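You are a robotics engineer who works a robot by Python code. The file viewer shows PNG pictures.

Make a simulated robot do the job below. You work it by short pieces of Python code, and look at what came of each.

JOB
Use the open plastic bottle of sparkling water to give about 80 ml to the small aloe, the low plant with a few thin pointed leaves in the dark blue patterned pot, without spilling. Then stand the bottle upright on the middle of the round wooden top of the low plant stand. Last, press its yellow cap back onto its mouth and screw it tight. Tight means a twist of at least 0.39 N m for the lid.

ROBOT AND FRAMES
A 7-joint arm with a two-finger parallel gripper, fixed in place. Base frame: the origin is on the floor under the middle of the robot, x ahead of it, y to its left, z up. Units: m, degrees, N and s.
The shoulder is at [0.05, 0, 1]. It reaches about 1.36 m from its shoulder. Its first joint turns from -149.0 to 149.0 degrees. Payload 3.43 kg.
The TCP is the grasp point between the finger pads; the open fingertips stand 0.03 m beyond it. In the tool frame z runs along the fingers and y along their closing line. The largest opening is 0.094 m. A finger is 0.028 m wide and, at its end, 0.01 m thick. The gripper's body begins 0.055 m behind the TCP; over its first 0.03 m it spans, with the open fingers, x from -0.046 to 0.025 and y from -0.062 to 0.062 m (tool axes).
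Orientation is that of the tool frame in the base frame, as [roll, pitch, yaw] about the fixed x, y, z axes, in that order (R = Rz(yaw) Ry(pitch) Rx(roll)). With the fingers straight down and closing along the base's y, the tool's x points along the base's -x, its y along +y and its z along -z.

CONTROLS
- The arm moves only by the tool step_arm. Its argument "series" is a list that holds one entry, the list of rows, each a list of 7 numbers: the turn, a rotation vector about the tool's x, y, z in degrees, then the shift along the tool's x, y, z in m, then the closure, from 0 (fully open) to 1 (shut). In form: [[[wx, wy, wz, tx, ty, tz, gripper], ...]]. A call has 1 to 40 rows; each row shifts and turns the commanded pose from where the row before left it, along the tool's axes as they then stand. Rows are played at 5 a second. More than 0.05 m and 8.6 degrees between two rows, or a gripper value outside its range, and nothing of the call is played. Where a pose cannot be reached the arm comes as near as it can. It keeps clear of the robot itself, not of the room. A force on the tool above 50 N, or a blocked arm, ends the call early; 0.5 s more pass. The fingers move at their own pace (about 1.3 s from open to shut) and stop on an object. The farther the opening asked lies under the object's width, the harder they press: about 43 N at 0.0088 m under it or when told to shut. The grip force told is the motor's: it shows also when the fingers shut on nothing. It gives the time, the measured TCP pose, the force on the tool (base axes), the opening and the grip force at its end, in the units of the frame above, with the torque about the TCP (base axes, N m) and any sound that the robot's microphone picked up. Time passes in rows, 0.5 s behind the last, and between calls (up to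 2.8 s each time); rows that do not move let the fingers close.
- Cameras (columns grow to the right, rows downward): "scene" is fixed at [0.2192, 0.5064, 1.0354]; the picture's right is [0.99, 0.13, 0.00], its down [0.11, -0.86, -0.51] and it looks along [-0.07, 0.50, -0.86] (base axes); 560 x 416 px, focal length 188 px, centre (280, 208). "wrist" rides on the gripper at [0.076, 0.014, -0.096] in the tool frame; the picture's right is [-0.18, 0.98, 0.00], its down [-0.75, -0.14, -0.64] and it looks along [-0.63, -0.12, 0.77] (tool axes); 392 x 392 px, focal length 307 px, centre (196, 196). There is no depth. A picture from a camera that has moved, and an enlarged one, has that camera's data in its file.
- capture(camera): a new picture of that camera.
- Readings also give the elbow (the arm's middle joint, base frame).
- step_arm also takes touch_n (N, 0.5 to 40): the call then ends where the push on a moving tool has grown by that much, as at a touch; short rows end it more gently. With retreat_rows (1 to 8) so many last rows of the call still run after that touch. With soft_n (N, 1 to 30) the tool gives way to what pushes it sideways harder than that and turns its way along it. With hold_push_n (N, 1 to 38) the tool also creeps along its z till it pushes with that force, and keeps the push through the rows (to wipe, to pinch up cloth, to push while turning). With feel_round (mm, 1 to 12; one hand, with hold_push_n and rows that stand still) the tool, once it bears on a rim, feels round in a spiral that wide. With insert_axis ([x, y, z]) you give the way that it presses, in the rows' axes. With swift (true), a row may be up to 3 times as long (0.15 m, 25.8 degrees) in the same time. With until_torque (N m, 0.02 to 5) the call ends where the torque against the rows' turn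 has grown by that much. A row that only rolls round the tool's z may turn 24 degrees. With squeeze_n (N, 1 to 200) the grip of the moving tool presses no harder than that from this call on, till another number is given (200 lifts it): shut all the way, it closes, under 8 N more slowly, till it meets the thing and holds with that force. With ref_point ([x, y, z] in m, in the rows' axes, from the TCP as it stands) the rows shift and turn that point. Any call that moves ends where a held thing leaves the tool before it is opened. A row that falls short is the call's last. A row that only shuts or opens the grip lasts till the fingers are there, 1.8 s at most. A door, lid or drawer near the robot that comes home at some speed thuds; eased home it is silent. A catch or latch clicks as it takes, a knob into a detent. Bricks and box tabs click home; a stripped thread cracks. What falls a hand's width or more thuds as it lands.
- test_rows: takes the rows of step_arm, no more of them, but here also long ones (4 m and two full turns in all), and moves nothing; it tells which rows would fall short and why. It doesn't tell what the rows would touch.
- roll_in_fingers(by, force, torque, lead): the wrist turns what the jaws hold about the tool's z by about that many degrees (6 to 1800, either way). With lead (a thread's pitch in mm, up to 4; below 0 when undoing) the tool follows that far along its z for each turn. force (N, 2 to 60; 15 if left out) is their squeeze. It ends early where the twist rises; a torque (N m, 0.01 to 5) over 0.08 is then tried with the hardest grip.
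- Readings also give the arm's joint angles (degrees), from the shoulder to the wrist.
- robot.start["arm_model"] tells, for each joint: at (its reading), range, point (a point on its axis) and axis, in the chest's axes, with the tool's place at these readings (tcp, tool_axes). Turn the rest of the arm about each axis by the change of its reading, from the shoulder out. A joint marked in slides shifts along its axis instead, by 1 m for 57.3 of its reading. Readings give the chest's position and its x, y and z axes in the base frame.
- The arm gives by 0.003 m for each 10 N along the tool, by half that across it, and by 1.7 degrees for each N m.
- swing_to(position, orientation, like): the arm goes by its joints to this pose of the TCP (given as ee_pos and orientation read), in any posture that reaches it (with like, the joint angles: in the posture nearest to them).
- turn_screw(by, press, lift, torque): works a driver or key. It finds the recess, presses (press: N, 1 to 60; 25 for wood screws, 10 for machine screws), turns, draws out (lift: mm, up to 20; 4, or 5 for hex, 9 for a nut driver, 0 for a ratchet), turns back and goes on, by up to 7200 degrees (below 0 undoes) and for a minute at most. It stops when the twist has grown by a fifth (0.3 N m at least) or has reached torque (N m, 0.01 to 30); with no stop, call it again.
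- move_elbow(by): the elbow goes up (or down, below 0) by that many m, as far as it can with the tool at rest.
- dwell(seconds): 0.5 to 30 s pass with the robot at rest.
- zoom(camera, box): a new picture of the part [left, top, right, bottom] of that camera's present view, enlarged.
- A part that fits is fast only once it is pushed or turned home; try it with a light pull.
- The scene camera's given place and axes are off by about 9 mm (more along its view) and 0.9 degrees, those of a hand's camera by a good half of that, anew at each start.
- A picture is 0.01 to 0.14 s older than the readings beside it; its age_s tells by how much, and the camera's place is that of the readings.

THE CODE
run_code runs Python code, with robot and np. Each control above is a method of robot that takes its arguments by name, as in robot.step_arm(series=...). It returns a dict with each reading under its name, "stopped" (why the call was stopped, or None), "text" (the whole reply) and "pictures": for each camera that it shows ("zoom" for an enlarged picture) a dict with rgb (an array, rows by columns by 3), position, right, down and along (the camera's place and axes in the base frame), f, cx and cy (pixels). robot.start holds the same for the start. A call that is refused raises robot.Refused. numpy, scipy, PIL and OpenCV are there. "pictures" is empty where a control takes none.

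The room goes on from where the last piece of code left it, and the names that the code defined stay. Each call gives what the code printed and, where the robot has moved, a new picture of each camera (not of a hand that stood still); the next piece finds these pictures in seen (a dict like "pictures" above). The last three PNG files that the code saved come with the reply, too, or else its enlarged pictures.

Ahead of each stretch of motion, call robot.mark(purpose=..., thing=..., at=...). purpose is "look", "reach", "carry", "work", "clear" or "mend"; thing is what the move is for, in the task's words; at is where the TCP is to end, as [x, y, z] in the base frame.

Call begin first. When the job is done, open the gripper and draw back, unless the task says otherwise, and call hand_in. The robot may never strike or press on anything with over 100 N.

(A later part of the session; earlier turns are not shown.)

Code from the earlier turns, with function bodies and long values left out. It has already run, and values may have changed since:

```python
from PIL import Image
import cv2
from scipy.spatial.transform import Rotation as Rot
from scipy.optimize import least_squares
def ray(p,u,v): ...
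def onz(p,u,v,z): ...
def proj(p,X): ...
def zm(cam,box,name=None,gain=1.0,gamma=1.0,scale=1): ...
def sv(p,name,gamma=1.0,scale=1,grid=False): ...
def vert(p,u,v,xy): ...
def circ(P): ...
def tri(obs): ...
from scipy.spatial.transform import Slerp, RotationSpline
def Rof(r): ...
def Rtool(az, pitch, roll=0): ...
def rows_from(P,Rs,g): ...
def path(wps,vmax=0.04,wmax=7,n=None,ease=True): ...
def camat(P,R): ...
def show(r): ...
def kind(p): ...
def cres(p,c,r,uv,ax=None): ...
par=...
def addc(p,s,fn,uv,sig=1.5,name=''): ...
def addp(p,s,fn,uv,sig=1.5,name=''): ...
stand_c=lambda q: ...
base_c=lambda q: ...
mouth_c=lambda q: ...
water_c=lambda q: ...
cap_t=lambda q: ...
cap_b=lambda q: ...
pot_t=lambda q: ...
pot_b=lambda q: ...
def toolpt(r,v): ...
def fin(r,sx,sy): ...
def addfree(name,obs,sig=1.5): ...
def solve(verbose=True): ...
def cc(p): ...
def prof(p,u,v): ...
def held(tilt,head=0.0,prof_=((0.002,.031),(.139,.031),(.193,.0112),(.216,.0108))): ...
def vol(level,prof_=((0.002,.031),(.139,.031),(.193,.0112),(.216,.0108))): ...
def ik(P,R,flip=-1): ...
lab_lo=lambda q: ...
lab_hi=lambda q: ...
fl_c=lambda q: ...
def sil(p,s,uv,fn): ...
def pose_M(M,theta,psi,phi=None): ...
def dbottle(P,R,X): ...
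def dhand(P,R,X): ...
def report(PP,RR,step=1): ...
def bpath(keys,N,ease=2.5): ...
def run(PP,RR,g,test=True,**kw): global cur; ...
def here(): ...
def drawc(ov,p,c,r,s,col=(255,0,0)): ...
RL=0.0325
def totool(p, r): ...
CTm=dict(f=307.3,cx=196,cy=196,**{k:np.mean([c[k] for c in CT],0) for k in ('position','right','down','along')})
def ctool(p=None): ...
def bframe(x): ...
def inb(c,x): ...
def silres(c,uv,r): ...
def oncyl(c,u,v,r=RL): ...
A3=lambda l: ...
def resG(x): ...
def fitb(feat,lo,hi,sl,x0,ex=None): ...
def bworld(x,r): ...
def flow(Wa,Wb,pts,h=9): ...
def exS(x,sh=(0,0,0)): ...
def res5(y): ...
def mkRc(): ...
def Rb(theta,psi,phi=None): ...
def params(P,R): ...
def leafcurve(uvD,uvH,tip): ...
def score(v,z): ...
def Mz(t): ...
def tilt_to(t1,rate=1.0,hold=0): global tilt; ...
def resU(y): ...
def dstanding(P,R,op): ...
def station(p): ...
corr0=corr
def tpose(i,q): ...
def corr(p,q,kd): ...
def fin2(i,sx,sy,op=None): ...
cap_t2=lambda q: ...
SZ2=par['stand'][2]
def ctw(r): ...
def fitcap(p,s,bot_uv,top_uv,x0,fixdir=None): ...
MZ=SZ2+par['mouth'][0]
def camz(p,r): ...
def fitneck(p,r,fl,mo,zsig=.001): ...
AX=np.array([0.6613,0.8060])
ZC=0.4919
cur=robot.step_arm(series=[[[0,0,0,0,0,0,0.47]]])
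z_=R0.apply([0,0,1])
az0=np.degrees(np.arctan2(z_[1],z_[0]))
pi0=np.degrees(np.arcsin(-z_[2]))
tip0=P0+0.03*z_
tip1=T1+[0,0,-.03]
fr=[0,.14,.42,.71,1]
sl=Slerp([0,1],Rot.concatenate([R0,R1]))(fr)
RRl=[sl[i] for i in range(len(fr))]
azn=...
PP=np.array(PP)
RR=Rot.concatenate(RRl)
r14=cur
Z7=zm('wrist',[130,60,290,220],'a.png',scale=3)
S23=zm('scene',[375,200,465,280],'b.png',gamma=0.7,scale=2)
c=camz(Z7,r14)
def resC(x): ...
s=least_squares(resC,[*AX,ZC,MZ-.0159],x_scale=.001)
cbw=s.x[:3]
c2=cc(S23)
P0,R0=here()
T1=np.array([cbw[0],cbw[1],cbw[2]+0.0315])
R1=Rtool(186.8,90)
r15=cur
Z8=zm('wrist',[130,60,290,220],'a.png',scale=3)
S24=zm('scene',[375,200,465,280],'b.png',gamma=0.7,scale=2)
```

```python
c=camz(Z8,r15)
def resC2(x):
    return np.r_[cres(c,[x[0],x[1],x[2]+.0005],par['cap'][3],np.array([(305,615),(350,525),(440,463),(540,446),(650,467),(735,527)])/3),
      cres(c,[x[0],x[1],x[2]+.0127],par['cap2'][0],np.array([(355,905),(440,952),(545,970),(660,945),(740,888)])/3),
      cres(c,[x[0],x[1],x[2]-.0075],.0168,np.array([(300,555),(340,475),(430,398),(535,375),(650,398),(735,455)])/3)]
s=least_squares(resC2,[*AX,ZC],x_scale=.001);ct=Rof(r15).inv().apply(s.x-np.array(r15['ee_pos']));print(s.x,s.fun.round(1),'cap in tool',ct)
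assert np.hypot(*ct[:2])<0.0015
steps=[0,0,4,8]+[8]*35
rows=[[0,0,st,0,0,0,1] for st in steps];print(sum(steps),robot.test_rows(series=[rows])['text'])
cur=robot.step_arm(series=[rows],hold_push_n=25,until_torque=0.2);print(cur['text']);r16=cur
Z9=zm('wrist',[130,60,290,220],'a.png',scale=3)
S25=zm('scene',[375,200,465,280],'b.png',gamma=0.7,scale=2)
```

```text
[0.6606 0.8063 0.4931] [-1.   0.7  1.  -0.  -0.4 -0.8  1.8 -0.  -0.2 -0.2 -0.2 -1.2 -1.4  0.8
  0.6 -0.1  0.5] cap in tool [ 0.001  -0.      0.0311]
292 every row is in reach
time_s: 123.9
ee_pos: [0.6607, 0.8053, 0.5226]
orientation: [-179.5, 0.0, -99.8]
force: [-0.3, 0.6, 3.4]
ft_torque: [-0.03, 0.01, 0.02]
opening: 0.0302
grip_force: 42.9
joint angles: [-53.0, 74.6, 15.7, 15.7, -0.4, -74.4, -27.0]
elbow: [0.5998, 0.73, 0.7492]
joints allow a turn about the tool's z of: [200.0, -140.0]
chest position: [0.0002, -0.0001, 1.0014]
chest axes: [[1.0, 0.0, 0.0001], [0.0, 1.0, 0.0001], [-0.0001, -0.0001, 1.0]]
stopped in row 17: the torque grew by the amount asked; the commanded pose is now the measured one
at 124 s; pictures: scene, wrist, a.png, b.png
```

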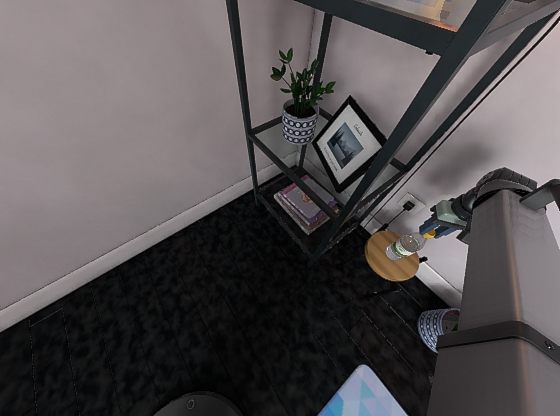

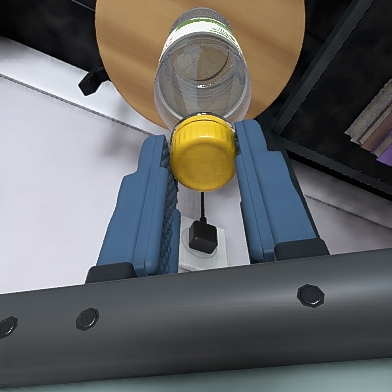

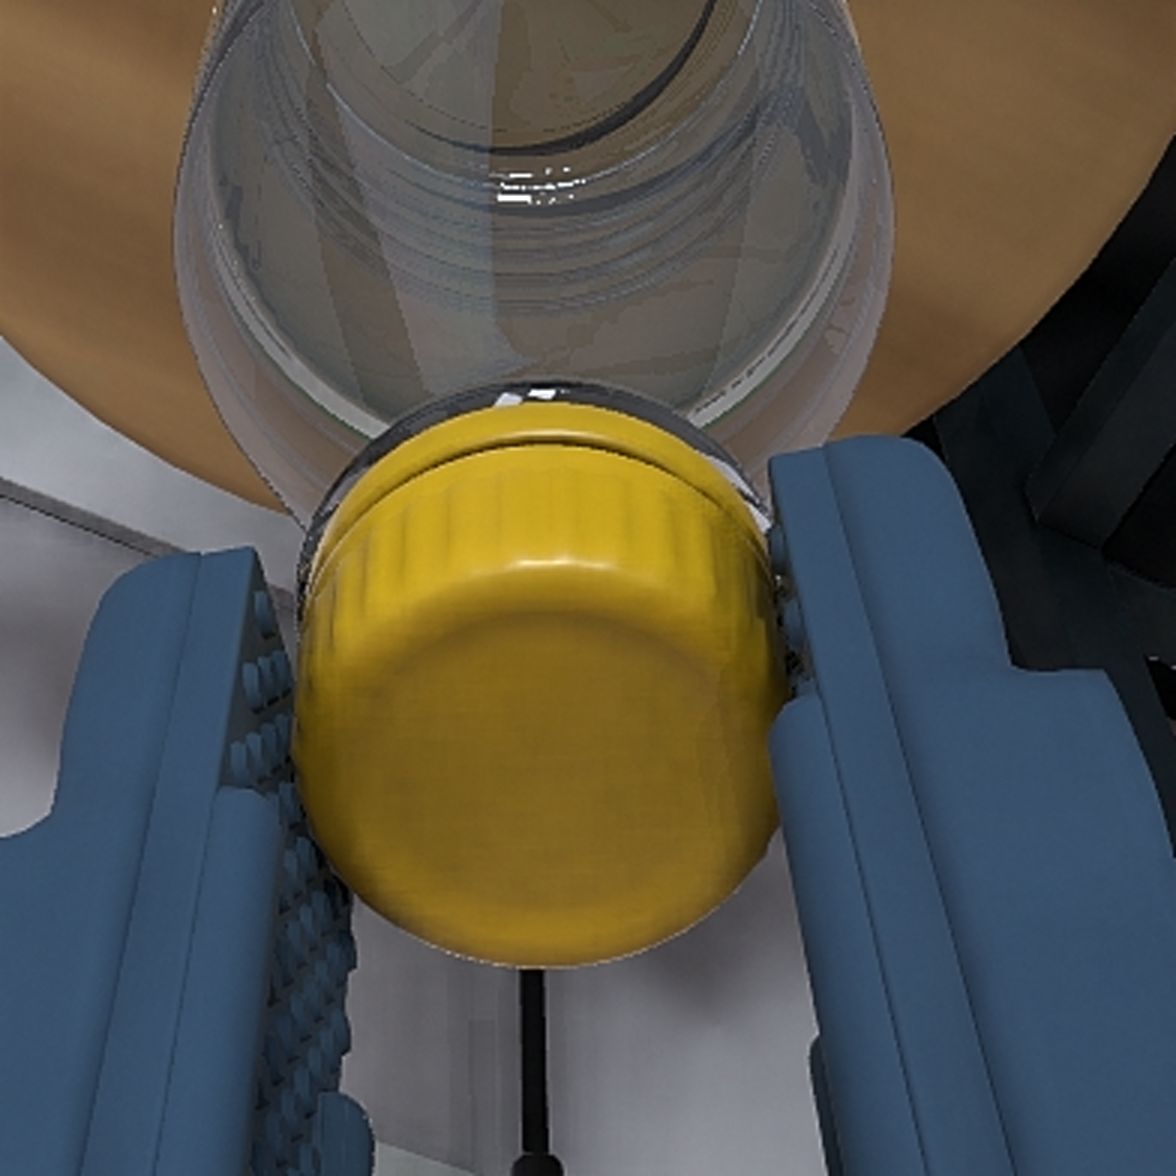

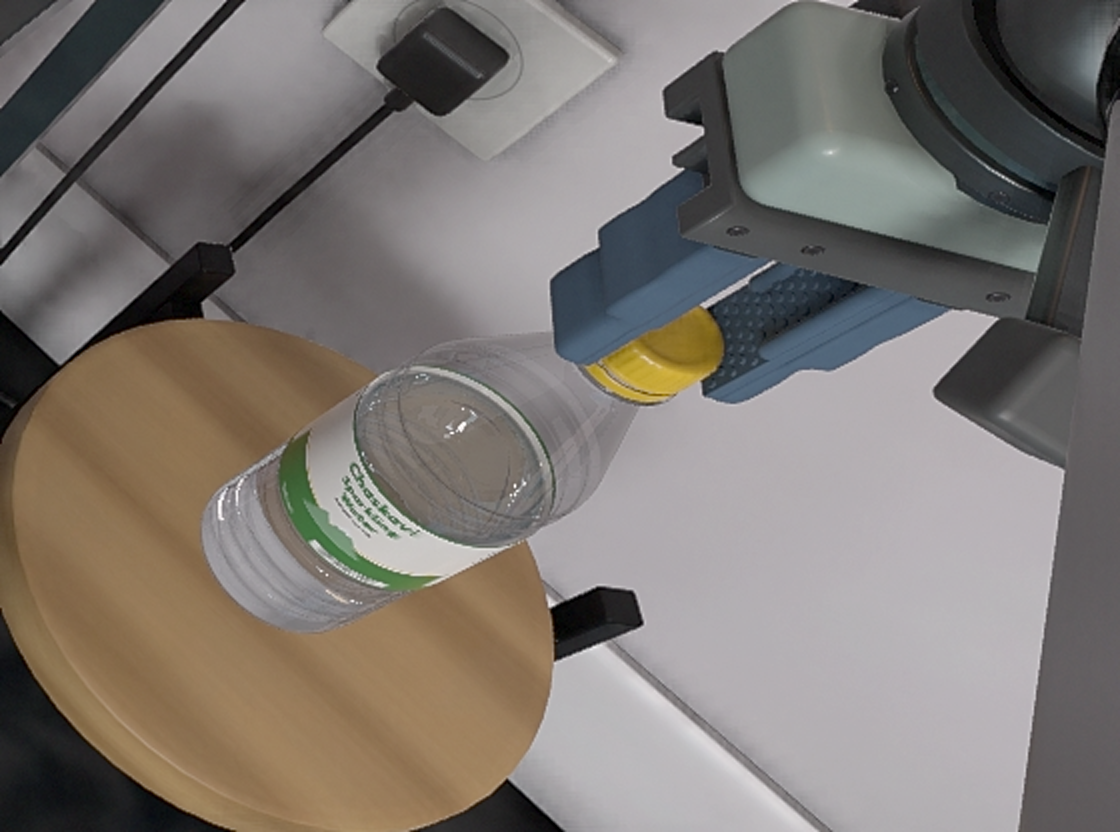

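```python
rows=[[0,0,0,0,0,0,1]]*5+[[0,0,2,0,0,0,1]]*10
cur=robot.step_arm(series=[rows],hold_push_n=36,until_torque=0.56);print(cur['text']);r17=cur
Z10=zm('wrist',[130,60,290,220],'a.png',scale=3)
S26=zm('scene',[375,200,465,280],'b.png',gamma=0.7,scale=2)
```

```text
time_s: 128.1
ee_pos: [0.6611, 0.8081, 0.5218]
orientation: [-179.8, 0.1, -118.9]
force: [-1.6, -0.5, 36.6]
ft_torque: [-0.16, 0.15, 0.32]
opening: 0.0302
grip_force: 43.4
joint angles: [-52.9, 74.6, 15.8, 15.8, -0.2, -74.5, -8.1]
elbow: [0.6012, 0.7321, 0.7479]
joints allow a turn about the tool's z of: [180.0, -160.0]
chest position: [-0.0012, -0.0017, 1.0001]
chest axes: [[1.0, 0.0, 0.0008], [0.0, 1.0, 0.001], [-0.0008, -0.001, 1.0]]
at 128 s; pictures: scene, wrist, a.png, b.png
```

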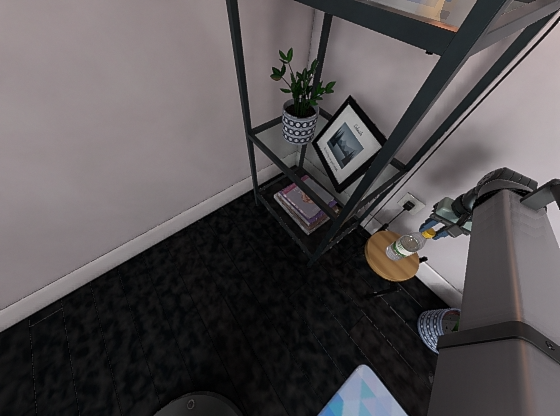

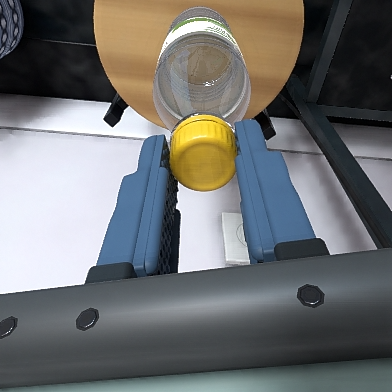

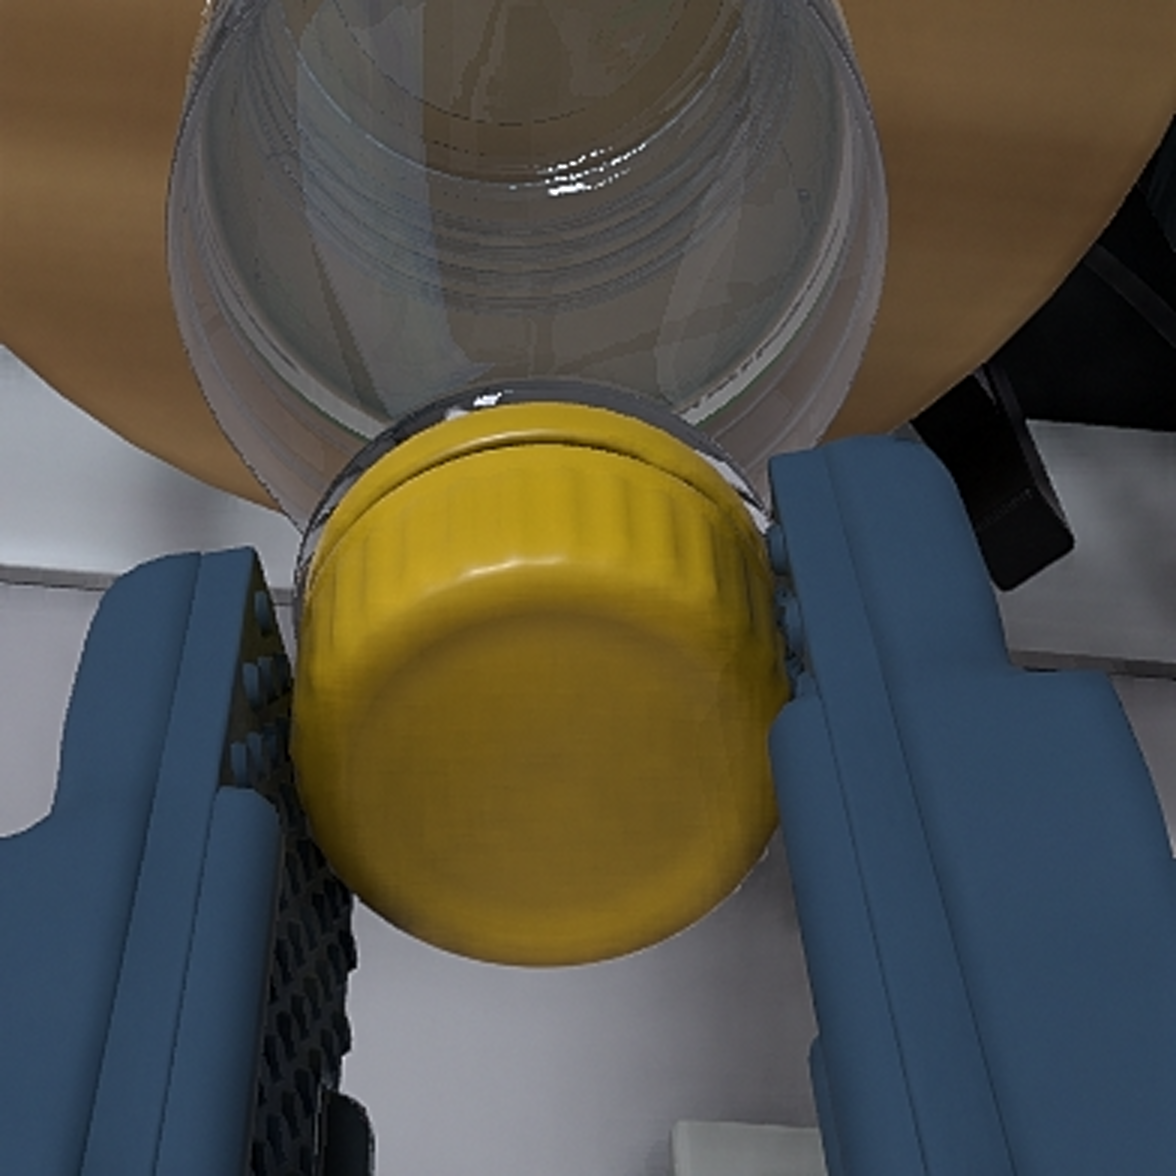

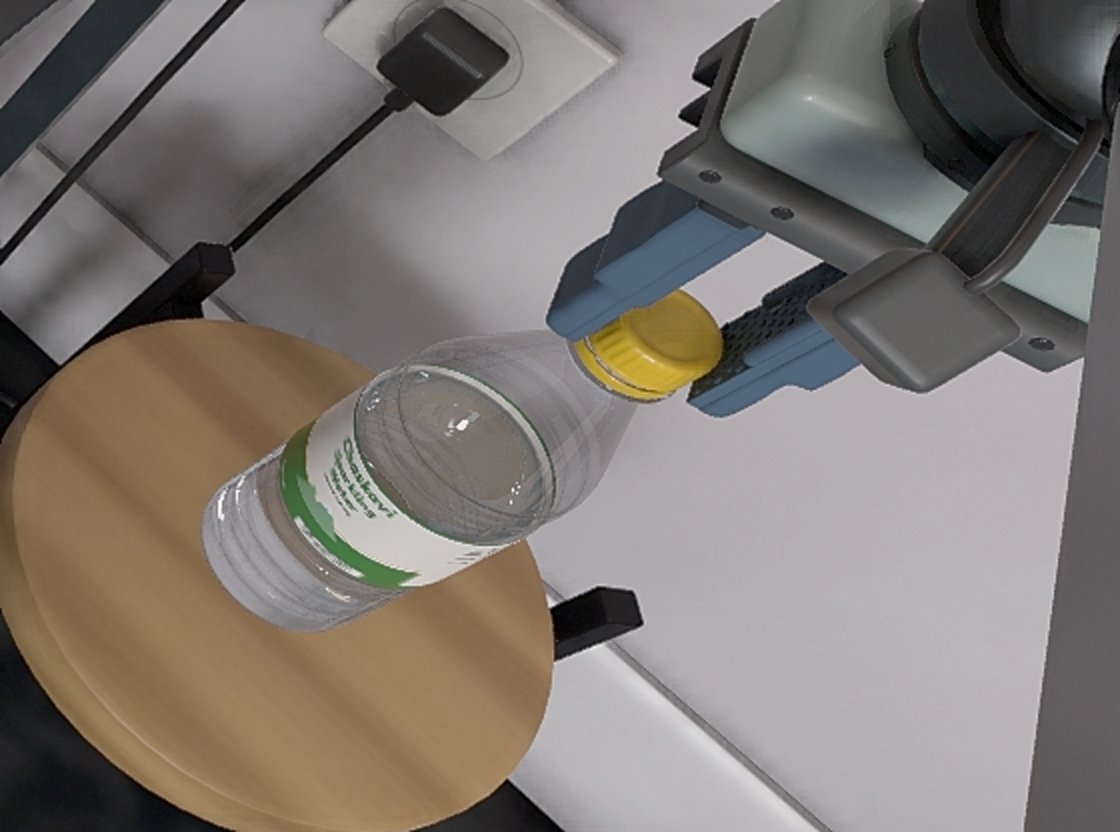

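```python
for i in range(6):
    d=robot.dwell(seconds=0.5);print(d['time_s'],d['mean force'],d['ft_torque'],d['orientation'],d['ee_pos'])
cur=d
def labaz(p,uv):
    c=cc(p);c=dict(c,position=c['position']-[*AX,SZ2]);X=oncyl(c,uv[0]/2,uv[1]/2);return round(np.degrees(np.arctan2(X[1],X[0])),1),round(X[2],4)
print(labaz(S24,(372,484)),labaz(S25,(357,470)),labaz(S26,(347,446)))
```

```text
128.6 [-0.27, -0.59, 36.55] [-0.21, 0.11, 0.34] [-179.8, 0.0, -119.1] [0.6611, 0.8081, 0.5217]
129.1 [0.19, -0.51, 36.3] [-0.12, 0.14, 0.34] [-179.8, 0.0, -119.1] [0.6611, 0.8082, 0.5217]
129.6 [-0.85, -0.01, 35.04] [-0.04, 0.13, 0.2] [-179.9, 0.3, -119.4] [0.6612, 0.8077, 0.5217]
130.1 [-0.71, -0.13, 34.23] [-0.03, 0.14, 0.11] [179.9, 0.1, -119.4] [0.6612, 0.8077, 0.5217]
130.7 [-0.66, 0.22, 34.09] [-0.05, 0.2, 0.1] [-180.0, 0.2, -119.5] [0.6612, 0.8077, 0.5217]
131.2 [-0.71, 0.17, 33.86] [-0.05, 0.18, 0.07] [-180.0, 0.2, -119.4] [0.6612, 0.8077, 0.5217]
(np.float64(-154.0), np.float64(0.1113)) (np.float64(-165.0), np.float64(0.1084)) (np.float64(179.1), np.float64(0.1075))
at 131 s; pictures: scene, wrist
```

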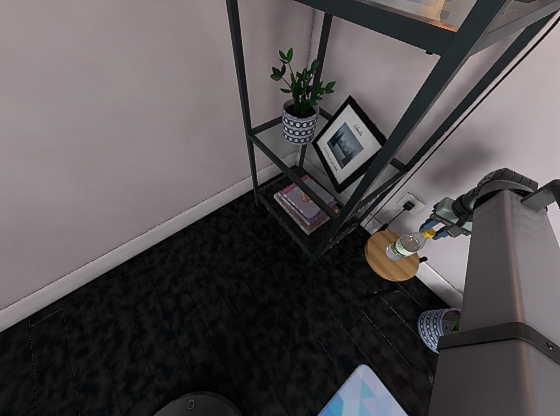

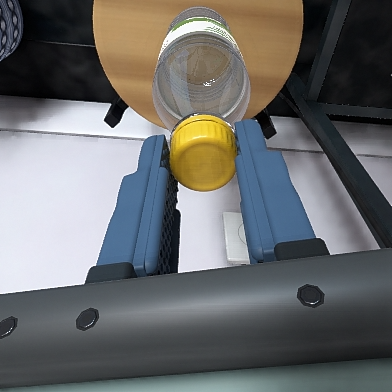

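```python
Wref=robot.capture(camera='wrist')['pictures']['wrist']
rows=[[0,0,0,0,0,0.0012,1]]*3+[[0,0,0,0,0,0,1]]*3
cur=robot.step_arm(series=[rows]);print(cur['text'])
Z11=zm('wrist',[130,60,290,220],'a.png',scale=3)
```

```text
time_s: 132.4
ee_pos: [0.6606, 0.808, 0.5216]
orientation: [-179.7, 0.1, -119.7]
force: [1.3, 0.3, 43.3]
mean force: [1.23, -0.18, 41.65]
ft_torque: [-0.15, 0.08, 0.01]
opening: 0.0302
grip_force: 43.0
joint angles: [-52.9, 74.5, 15.7, 15.8, -0.3, -74.4, -7.3]
elbow: [0.6037, 0.7325, 0.7482]
joints allow a turn about the tool's z of: [180.0, -160.0]
chest position: [-0.0013, -0.0018, 1.0001]
chest axes: [[1.0, 0.0, 0.0009], [0.0, 1.0, 0.0011], [-0.0009, -0.0011, 1.0]]
at 132 s; pictures: scene, wrist, a.png
```

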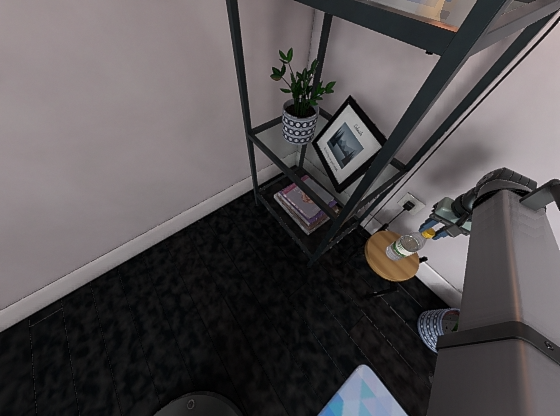

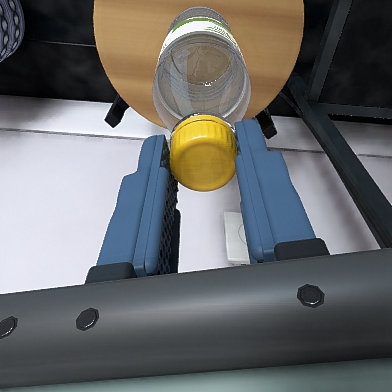

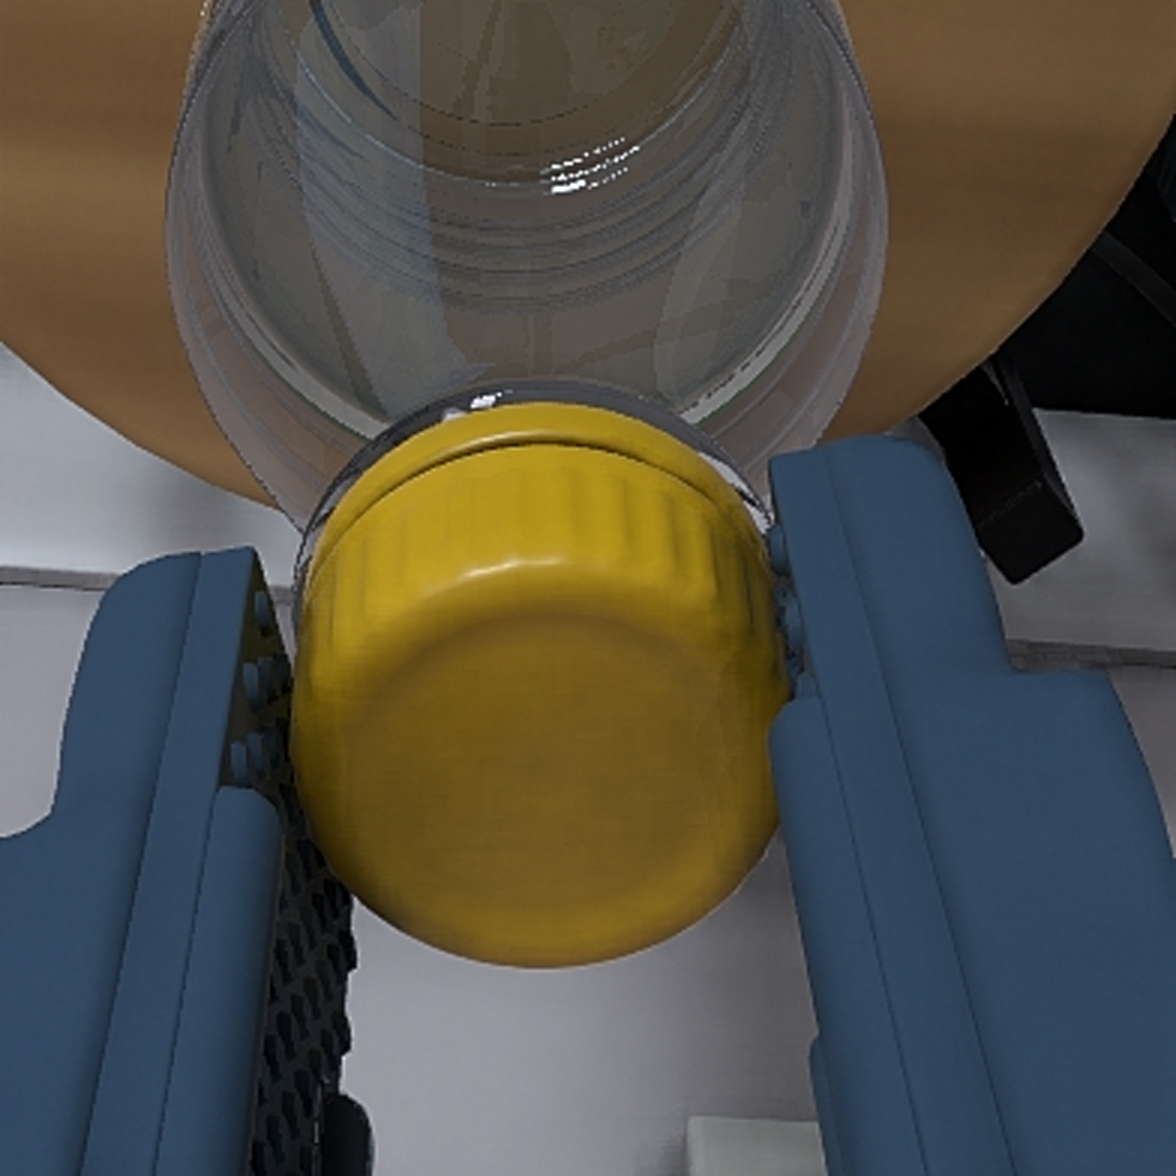

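```python
rows=[[0,0,0,0,0,0.0008,1]]*2+[[0,0,0,0,0,0,1]]+[[0,0,1.5,0,0,0,1]]*7
cur=robot.step_arm(series=[rows],until_torque=0.6);print(cur['text']);r18=cur
for i in range(2):
    d=robot.dwell(seconds=0.5);print(d['time_s'],d['mean force'],d['ft_torque'],d['orientation'],d['ee_pos'])
cur=d
Z12=zm('wrist',[130,60,290,220],'a.png',scale=3)
S27=zm('scene',[375,200,465,280],'b.png',gamma=0.7,scale=2)
```

```text
time_s: 135.9
ee_pos: [0.6612, 0.8082, 0.5208]
orientation: [-179.5, 0.5, -129.3]
force: [-1.4, -0.6, 44.7]
ft_torque: [-0.11, 0.12, 0.45]
opening: 0.0302
grip_force: 42.9
joint angles: [-52.9, 74.5, 15.7, 15.8, -0.4, -74.1, 2.4]
elbow: [0.6022, 0.7305, 0.7472]
joints allow a turn about the tool's z of: [160.0, -170.0]
chest position: [-0.0014, -0.0019, 1.0001]
chest axes: [[1.0, 0.0, 0.001], [0.0, 1.0, 0.0012], [-0.001, -0.0012, 1.0]]
136.4 [-0.4, -0.65, 44.1] [-0.15, 0.15, 0.26] [-179.7, 0.4, -129.6] [0.6612, 0.8082, 0.5207]
136.9 [-0.73, -0.09, 44.55] [-0.09, 0.17, 0.23] [-179.7, 0.5, -129.7] [0.6612, 0.8082, 0.5207]
at 137 s; pictures: scene, wrist, a.png, b.png
```

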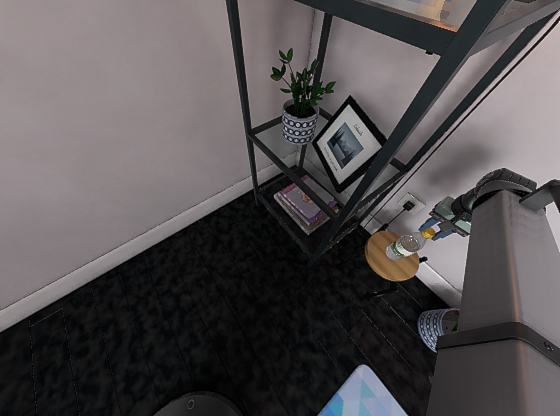

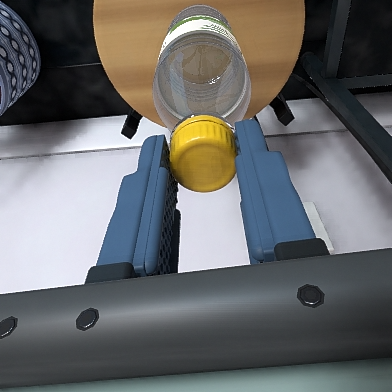

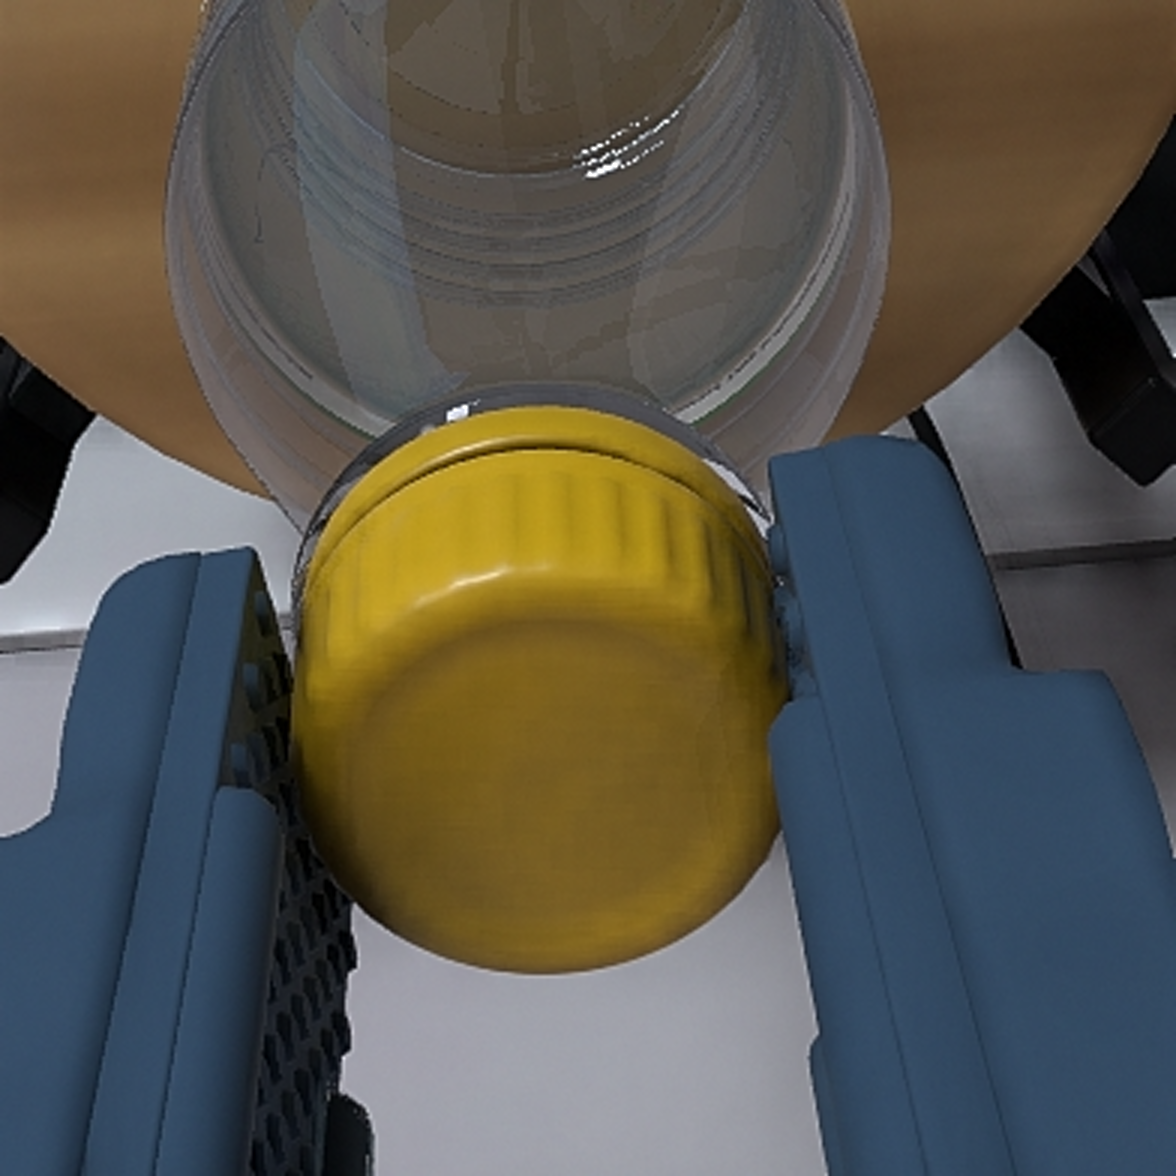

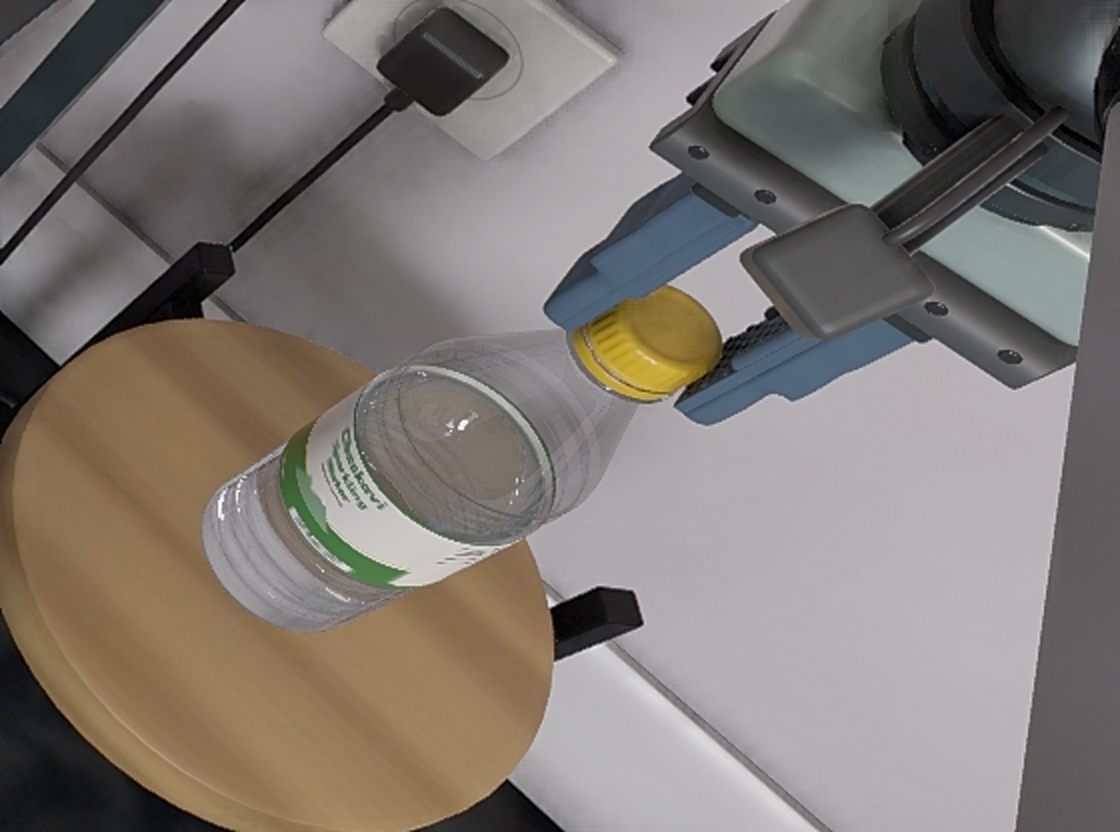

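```python
def unwrap(p,cen):
    azs=np.radians(np.arange(130,290,0.25));hs=np.arange(0.068,0.113,0.0003)
    A_,H_=np.meshgrid(azs,hs);X=np.c_[cen[0]+RL*np.cos(A_.ravel()),cen[1]+RL*np.sin(A_.ravel()),SZ2+H_.ravel()]
    Q=proj(cc(p),X).astype(np.float32)-0.5
    return cv2.remap(p['rgb'],Q[:,0].reshape(A_.shape),Q[:,1].reshape(A_.shape),cv2.INTER_CUBIC)
def cenfit(p,uv):
    return circ(np.array([onz(cc(p),u/2,v/2,SZ2+par['label'][1]) for u,v in uv]))[0]
ims=[unwrap(p,c_) for p,c_ in ((S24,(0.6613,0.8060)),(S25,(0.6603,0.8050)),(S26,(0.6605,0.8053)),(S27,(0.6605,0.8053)))]
Image.fromarray(np.vstack(ims)).resize((1280,1200)).save('a.png')
g=[cv2.cvtColor(i,cv2.COLOR_RGB2GRAY).astype(np.float32) for i in ims]
t=g[2][15:140,190:400]
for i,r_ in zip(range(4),(r15,r16,r17,cur)):
    m=cv2.matchTemplate(g[i],t,cv2.TM_CCOEFF_NORMED);y,x=np.unravel_index(m.argmax(),m.shape)
    print(i,'bottle az',(x-190)*.25,'dy',y-15,round(float(m.max()),3),'hand yaw',r_['orientation'][2],'cap minus bottle',round(r_['orientation'][2]-(x-190)*.25,1))
```

```text
0 bottle az 26.75 dy 1 0.936 hand yaw 6.8 cap minus bottle -20.0
1 bottle az 15.5 dy -1 0.951 hand yaw -99.8 cap minus bottle -115.3
2 bottle az 0.0 dy 0 1.0 hand yaw -118.9 cap minus bottle -118.9
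3 bottle az -6.5 dy 0 0.968 hand yaw -129.7 cap minus bottle -123.2
at 137 s; pictures: a.png
```

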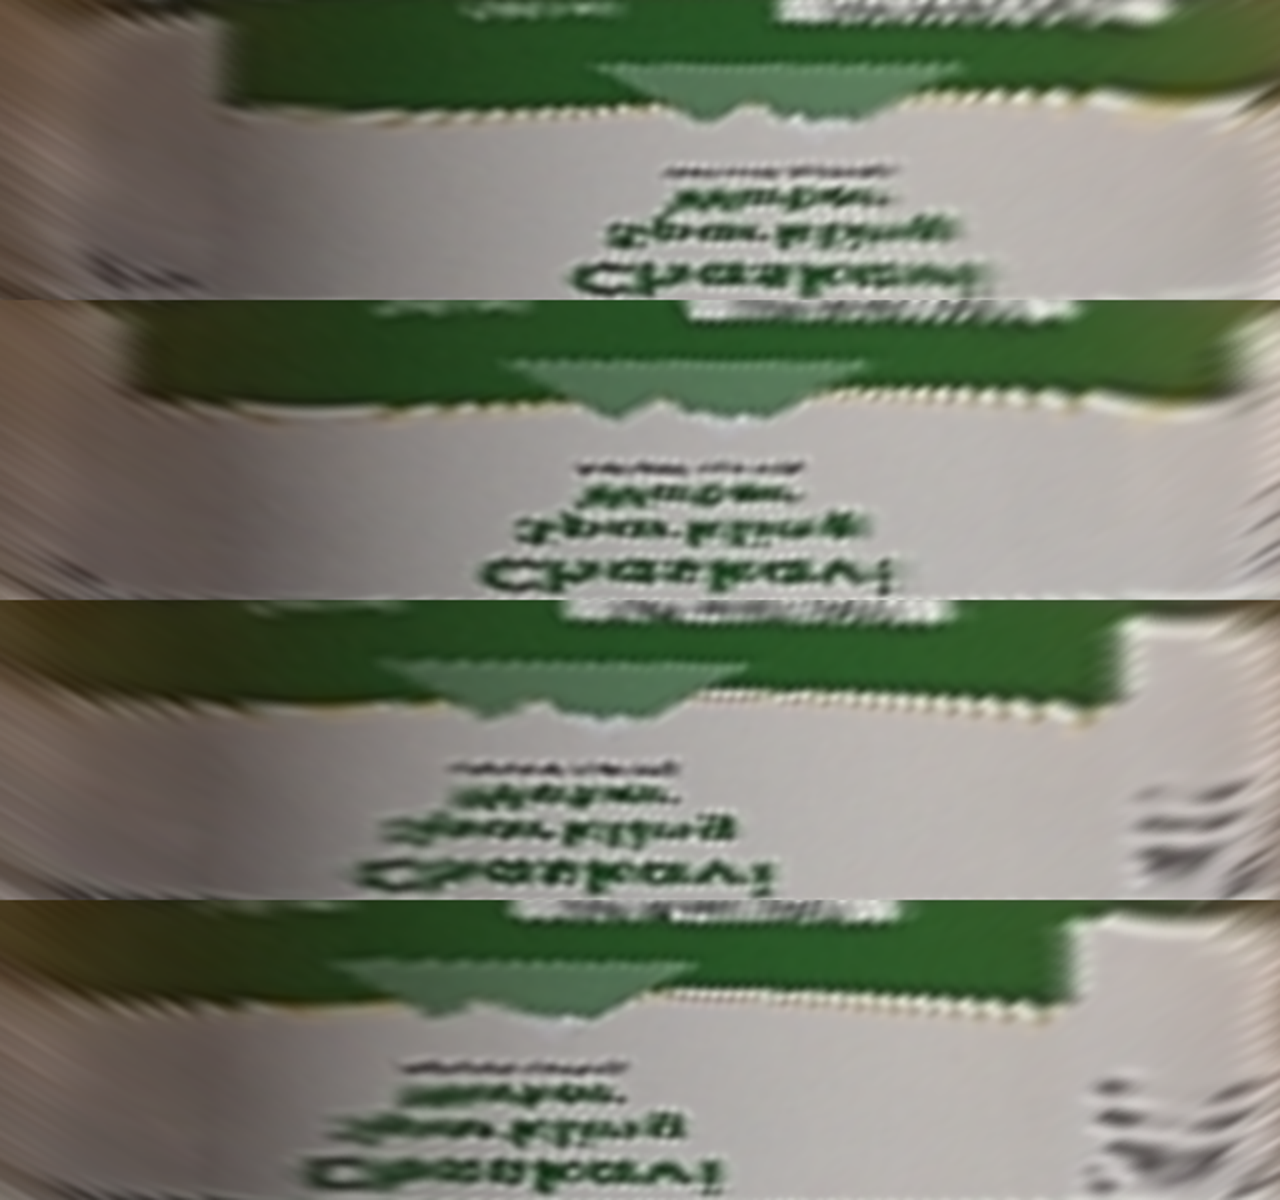

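```python
rows=[[0,0,0,0,0,0.0007,1]]*2+[[0,0,1.5,0,0,0,1]]*7
cur=robot.step_arm(series=[rows],until_torque=0.45);print(cur['text']);r19=cur
d=robot.dwell(seconds=0.5);print(d['time_s'],d['mean force'],d['ft_torque'],d['orientation'],d['ee_pos']);cur=d
Z13=zm('wrist',[130,60,290,220],'a.png',scale=3)
S28=zm('scene',[375,200,465,280],'b.png',gamma=0.7,scale=2)
g4=cv2.cvtColor(unwrap(S28,(0.6605,0.8053)),cv2.COLOR_RGB2GRAY).astype(np.float32)
m=cv2.matchTemplate(g4,t,cv2.TM_CCOEFF_NORMED);y,x=np.unravel_index(m.argmax(),m.shape);print((x-190)*.25,m.max(),'cap minus bottle',cur['orientation'][2]-(x-190)*.25)
```

```text
time_s: 139.4
ee_pos: [0.6606, 0.8066, 0.5203]
orientation: [-179.8, 0.7, -139.9]
force: [0.2, -0.5, 45.2]
ft_torque: [-0.06, 0.14, 0.41]
opening: 0.0302
grip_force: 42.9
joint angles: [-52.9, 74.5, 15.7, 15.8, -0.3, -73.9, 12.9]
elbow: [0.6022, 0.7305, 0.7472]
joints allow a turn about the tool's z of: [150.0, -180.0]
chest position: [-0.0014, -0.0019, 1.0001]
chest axes: [[1.0, 0.0, 0.001], [0.0, 1.0, 0.0012], [-0.001, -0.0012, 1.0]]
139.9 [-0.72, 0.23, 44.07] [-0.08, 0.14, 0.31] [-179.8, 0.6, -140.1] [0.6606, 0.8066, 0.5202]
-17.25 0.9346186 cap minus bottle -122.85
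at 140 s; pictures: scene, wrist, a.png, b.png
```

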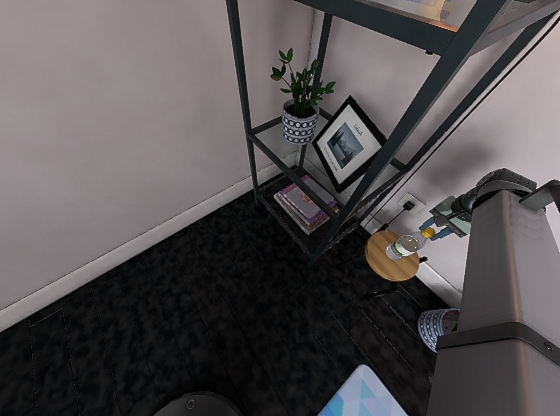

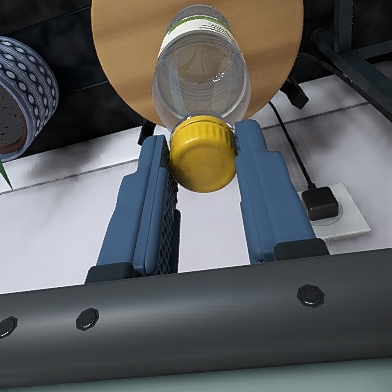

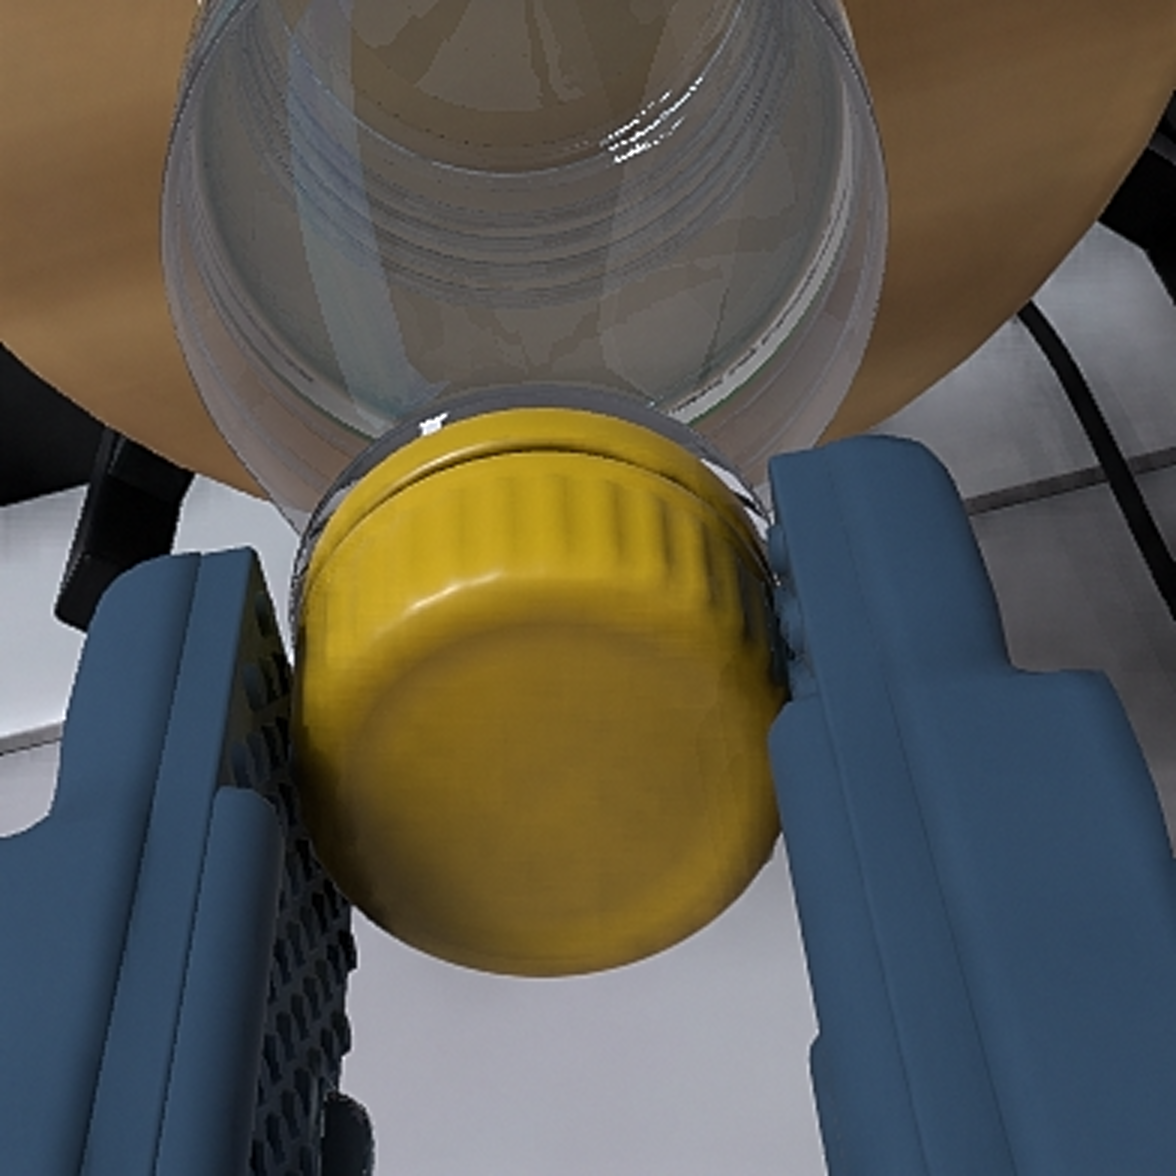

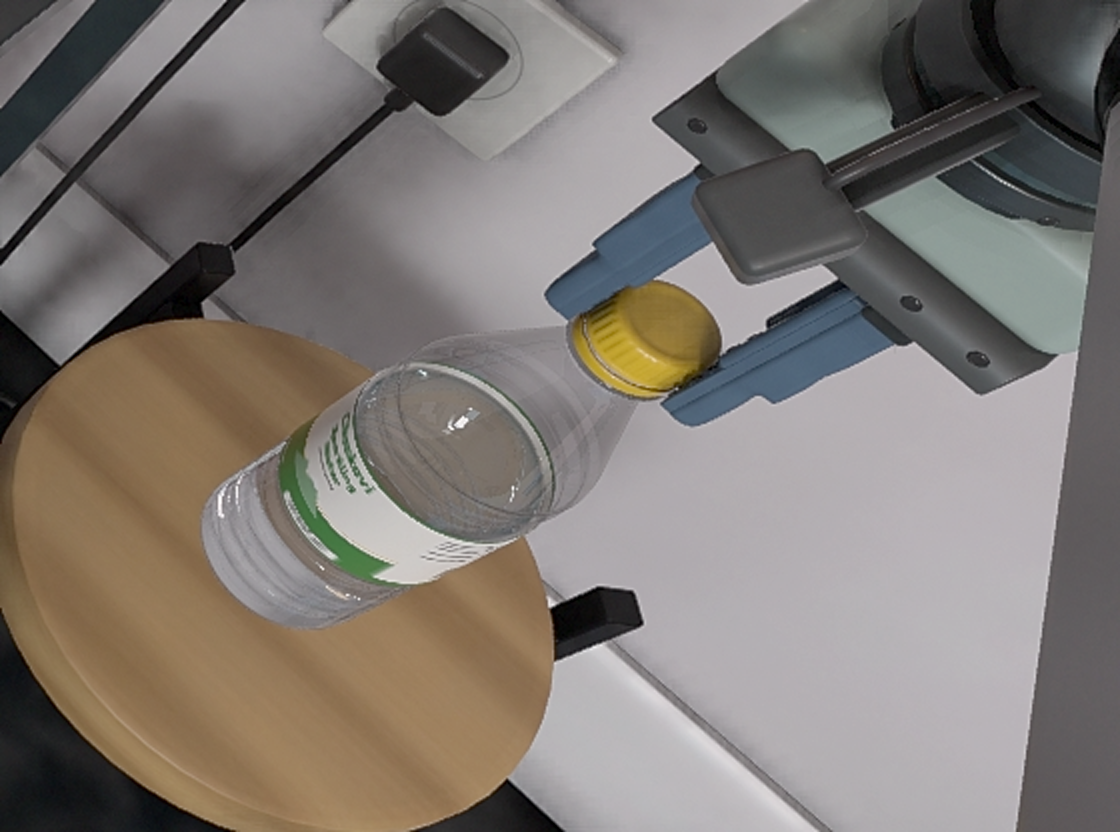

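```python
S29=zm('scene',[412,217,447,247],'b.png',gamma=0.6,scale=2)
def edges(p):
    im=p['rgb'].astype(float);y=(im[...,0]+im[...,1])/2-im[...,2];y=y/(im.sum(2)/3+15)
    far=[]
    for u in range(140,225,6):
        col=y[295:335,u];hi,lo=col[:3].mean(),col[-4:].mean();far.append((u+.5,295+np.clip((col-lo)/(hi-lo),0,1).sum())) if y[285,u]>.7 else None
    return np.array(far)
c0=corr0(CTm,par,'wr')
for n,p,r_ in (('Z8',Z8,r15),('Z9',Z9,r16),('Z10',Z10,r17),('Z11',Z11,r17),('Z12',Z12,r18),('Z13',Z13,r19)):
    im=p['rgb'].astype(float);y=((im[...,0]+im[...,1])/2-im[...,2])/(im.sum(2)/3+15)
    def tr(line):
        lo,hi=np.median(line[:3]),np.median(line[-3:]);return np.clip((line-hi)/(lo-hi),0,1).sum()
    top=np.mean([126+tr(y[126:141,u]) for u in range(172,188)]);bot=np.mean([316+tr(y[316:331,u]) for u in list(range(165,172))+list(range(186,193))])
    # rib phase on the near wall
    c=dict(c0,f=p['f'],cx=p['cx'],cy=p['cy']);aa=np.radians(np.arange(-25,45,.25))
    prof_=0
    for zz in (.023,.024,.025,.026,.027):
        Q=proj(c,np.c_[.001+.016*np.cos(aa),.016*np.sin(aa),np.full_like(aa,zz)]).astype(np.float32)-.5
        prof_=prof_+cv2.remap(im[...,0].astype(np.float32),Q[None,:,0],Q[None,:,1],cv2.INTER_LINEAR)[0]
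    hp=prof_/cv2.GaussianBlur(prof_[None],(0,0),22)[0]-1
    mins=[round(float(np.degrees(aa[i])),1) for i in range(12,len(aa)-12) if hp[i]==hp[i-12:i+13].min() and hp[i]<-.01]
    print(n,'ring near edge',round(top,2),'cap far edge',round(bot,2),'span',round(bot-top,2),'grooves',mins)
```

```text
Z8 ring near edge 131.65 cap far edge 323.29 span 191.64 grooves [-16.5, -4.8, 7.3, 17.8, 28.8, 39.8]
Z9 ring near edge 134.23 cap far edge 321.42 span 187.2 grooves [-21.5, -10.8, 0.2, 16.8, 27.5, 38.0]
Z10 ring near edge 134.36 cap far edge 321.22 span 186.86 grooves [-21.5, -10.8, 5.5, 16.8, 27.5, 38.2]
Z11 ring near edge 134.48 cap far edge 321.48 span 187.01 grooves [-21.8, -10.8, -5.5, 5.5, 16.5, 27.2, 38.0]
Z12 ring near edge 135.73 cap far edge 323.03 span 187.3 grooves [-7.5, 4.0, 14.8, 25.8, 36.5]
Z13 ring near edge 136.34 cap far edge 324.26 span 187.91 grooves [-19.0, -8.0, 3.0, 14.3, 25.0, 35.8]
at 140 s; pictures: b.png
```

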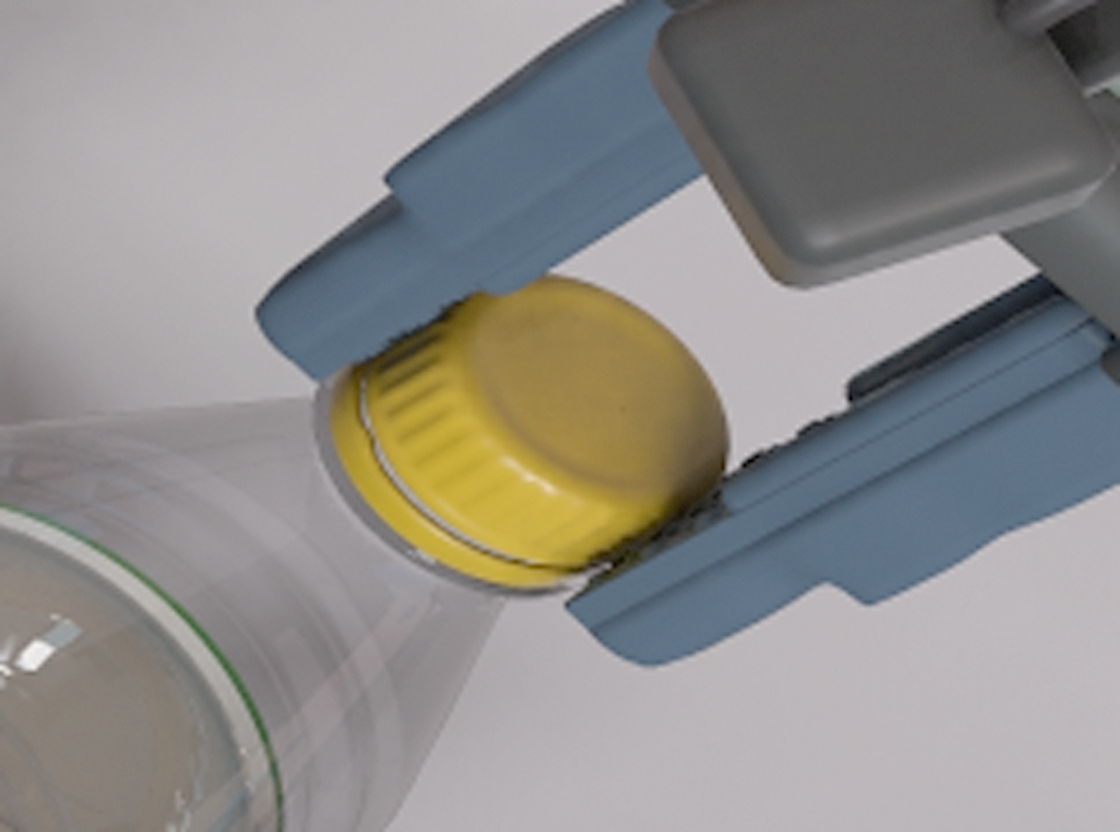

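```python
rows=[[0,0,0,0,0,0.0008,1]]*2+[[0,0,0,0,0,0,1]]*4
cur=robot.step_arm(series=[rows]);print(cur['text'])
```

```text
time_s: 141.2
ee_pos: [0.6602, 0.8071, 0.5201]
orientation: [-179.8, 0.8, -140.4]
force: [0.8, 0.1, 45.8]
mean force: [0.57, 0.03, 46.31]
ft_torque: [-0.15, 0.14, 0.17]
opening: 0.0302
grip_force: 43.4
joint angles: [-53.0, 74.5, 15.8, 15.8, -0.3, -74.0, 13.5]
elbow: [0.6003, 0.7301, 0.7457]
joints allow a turn about the tool's z of: [150.0, -180.0]
chest position: [-0.0014, -0.0019, 1.0001]
chest axes: [[1.0, 0.0, 0.001], [0.0, 1.0, 0.0012], [-0.001, -0.0012, 1.0]]
at 141 s; pictures: scene, wrist
```

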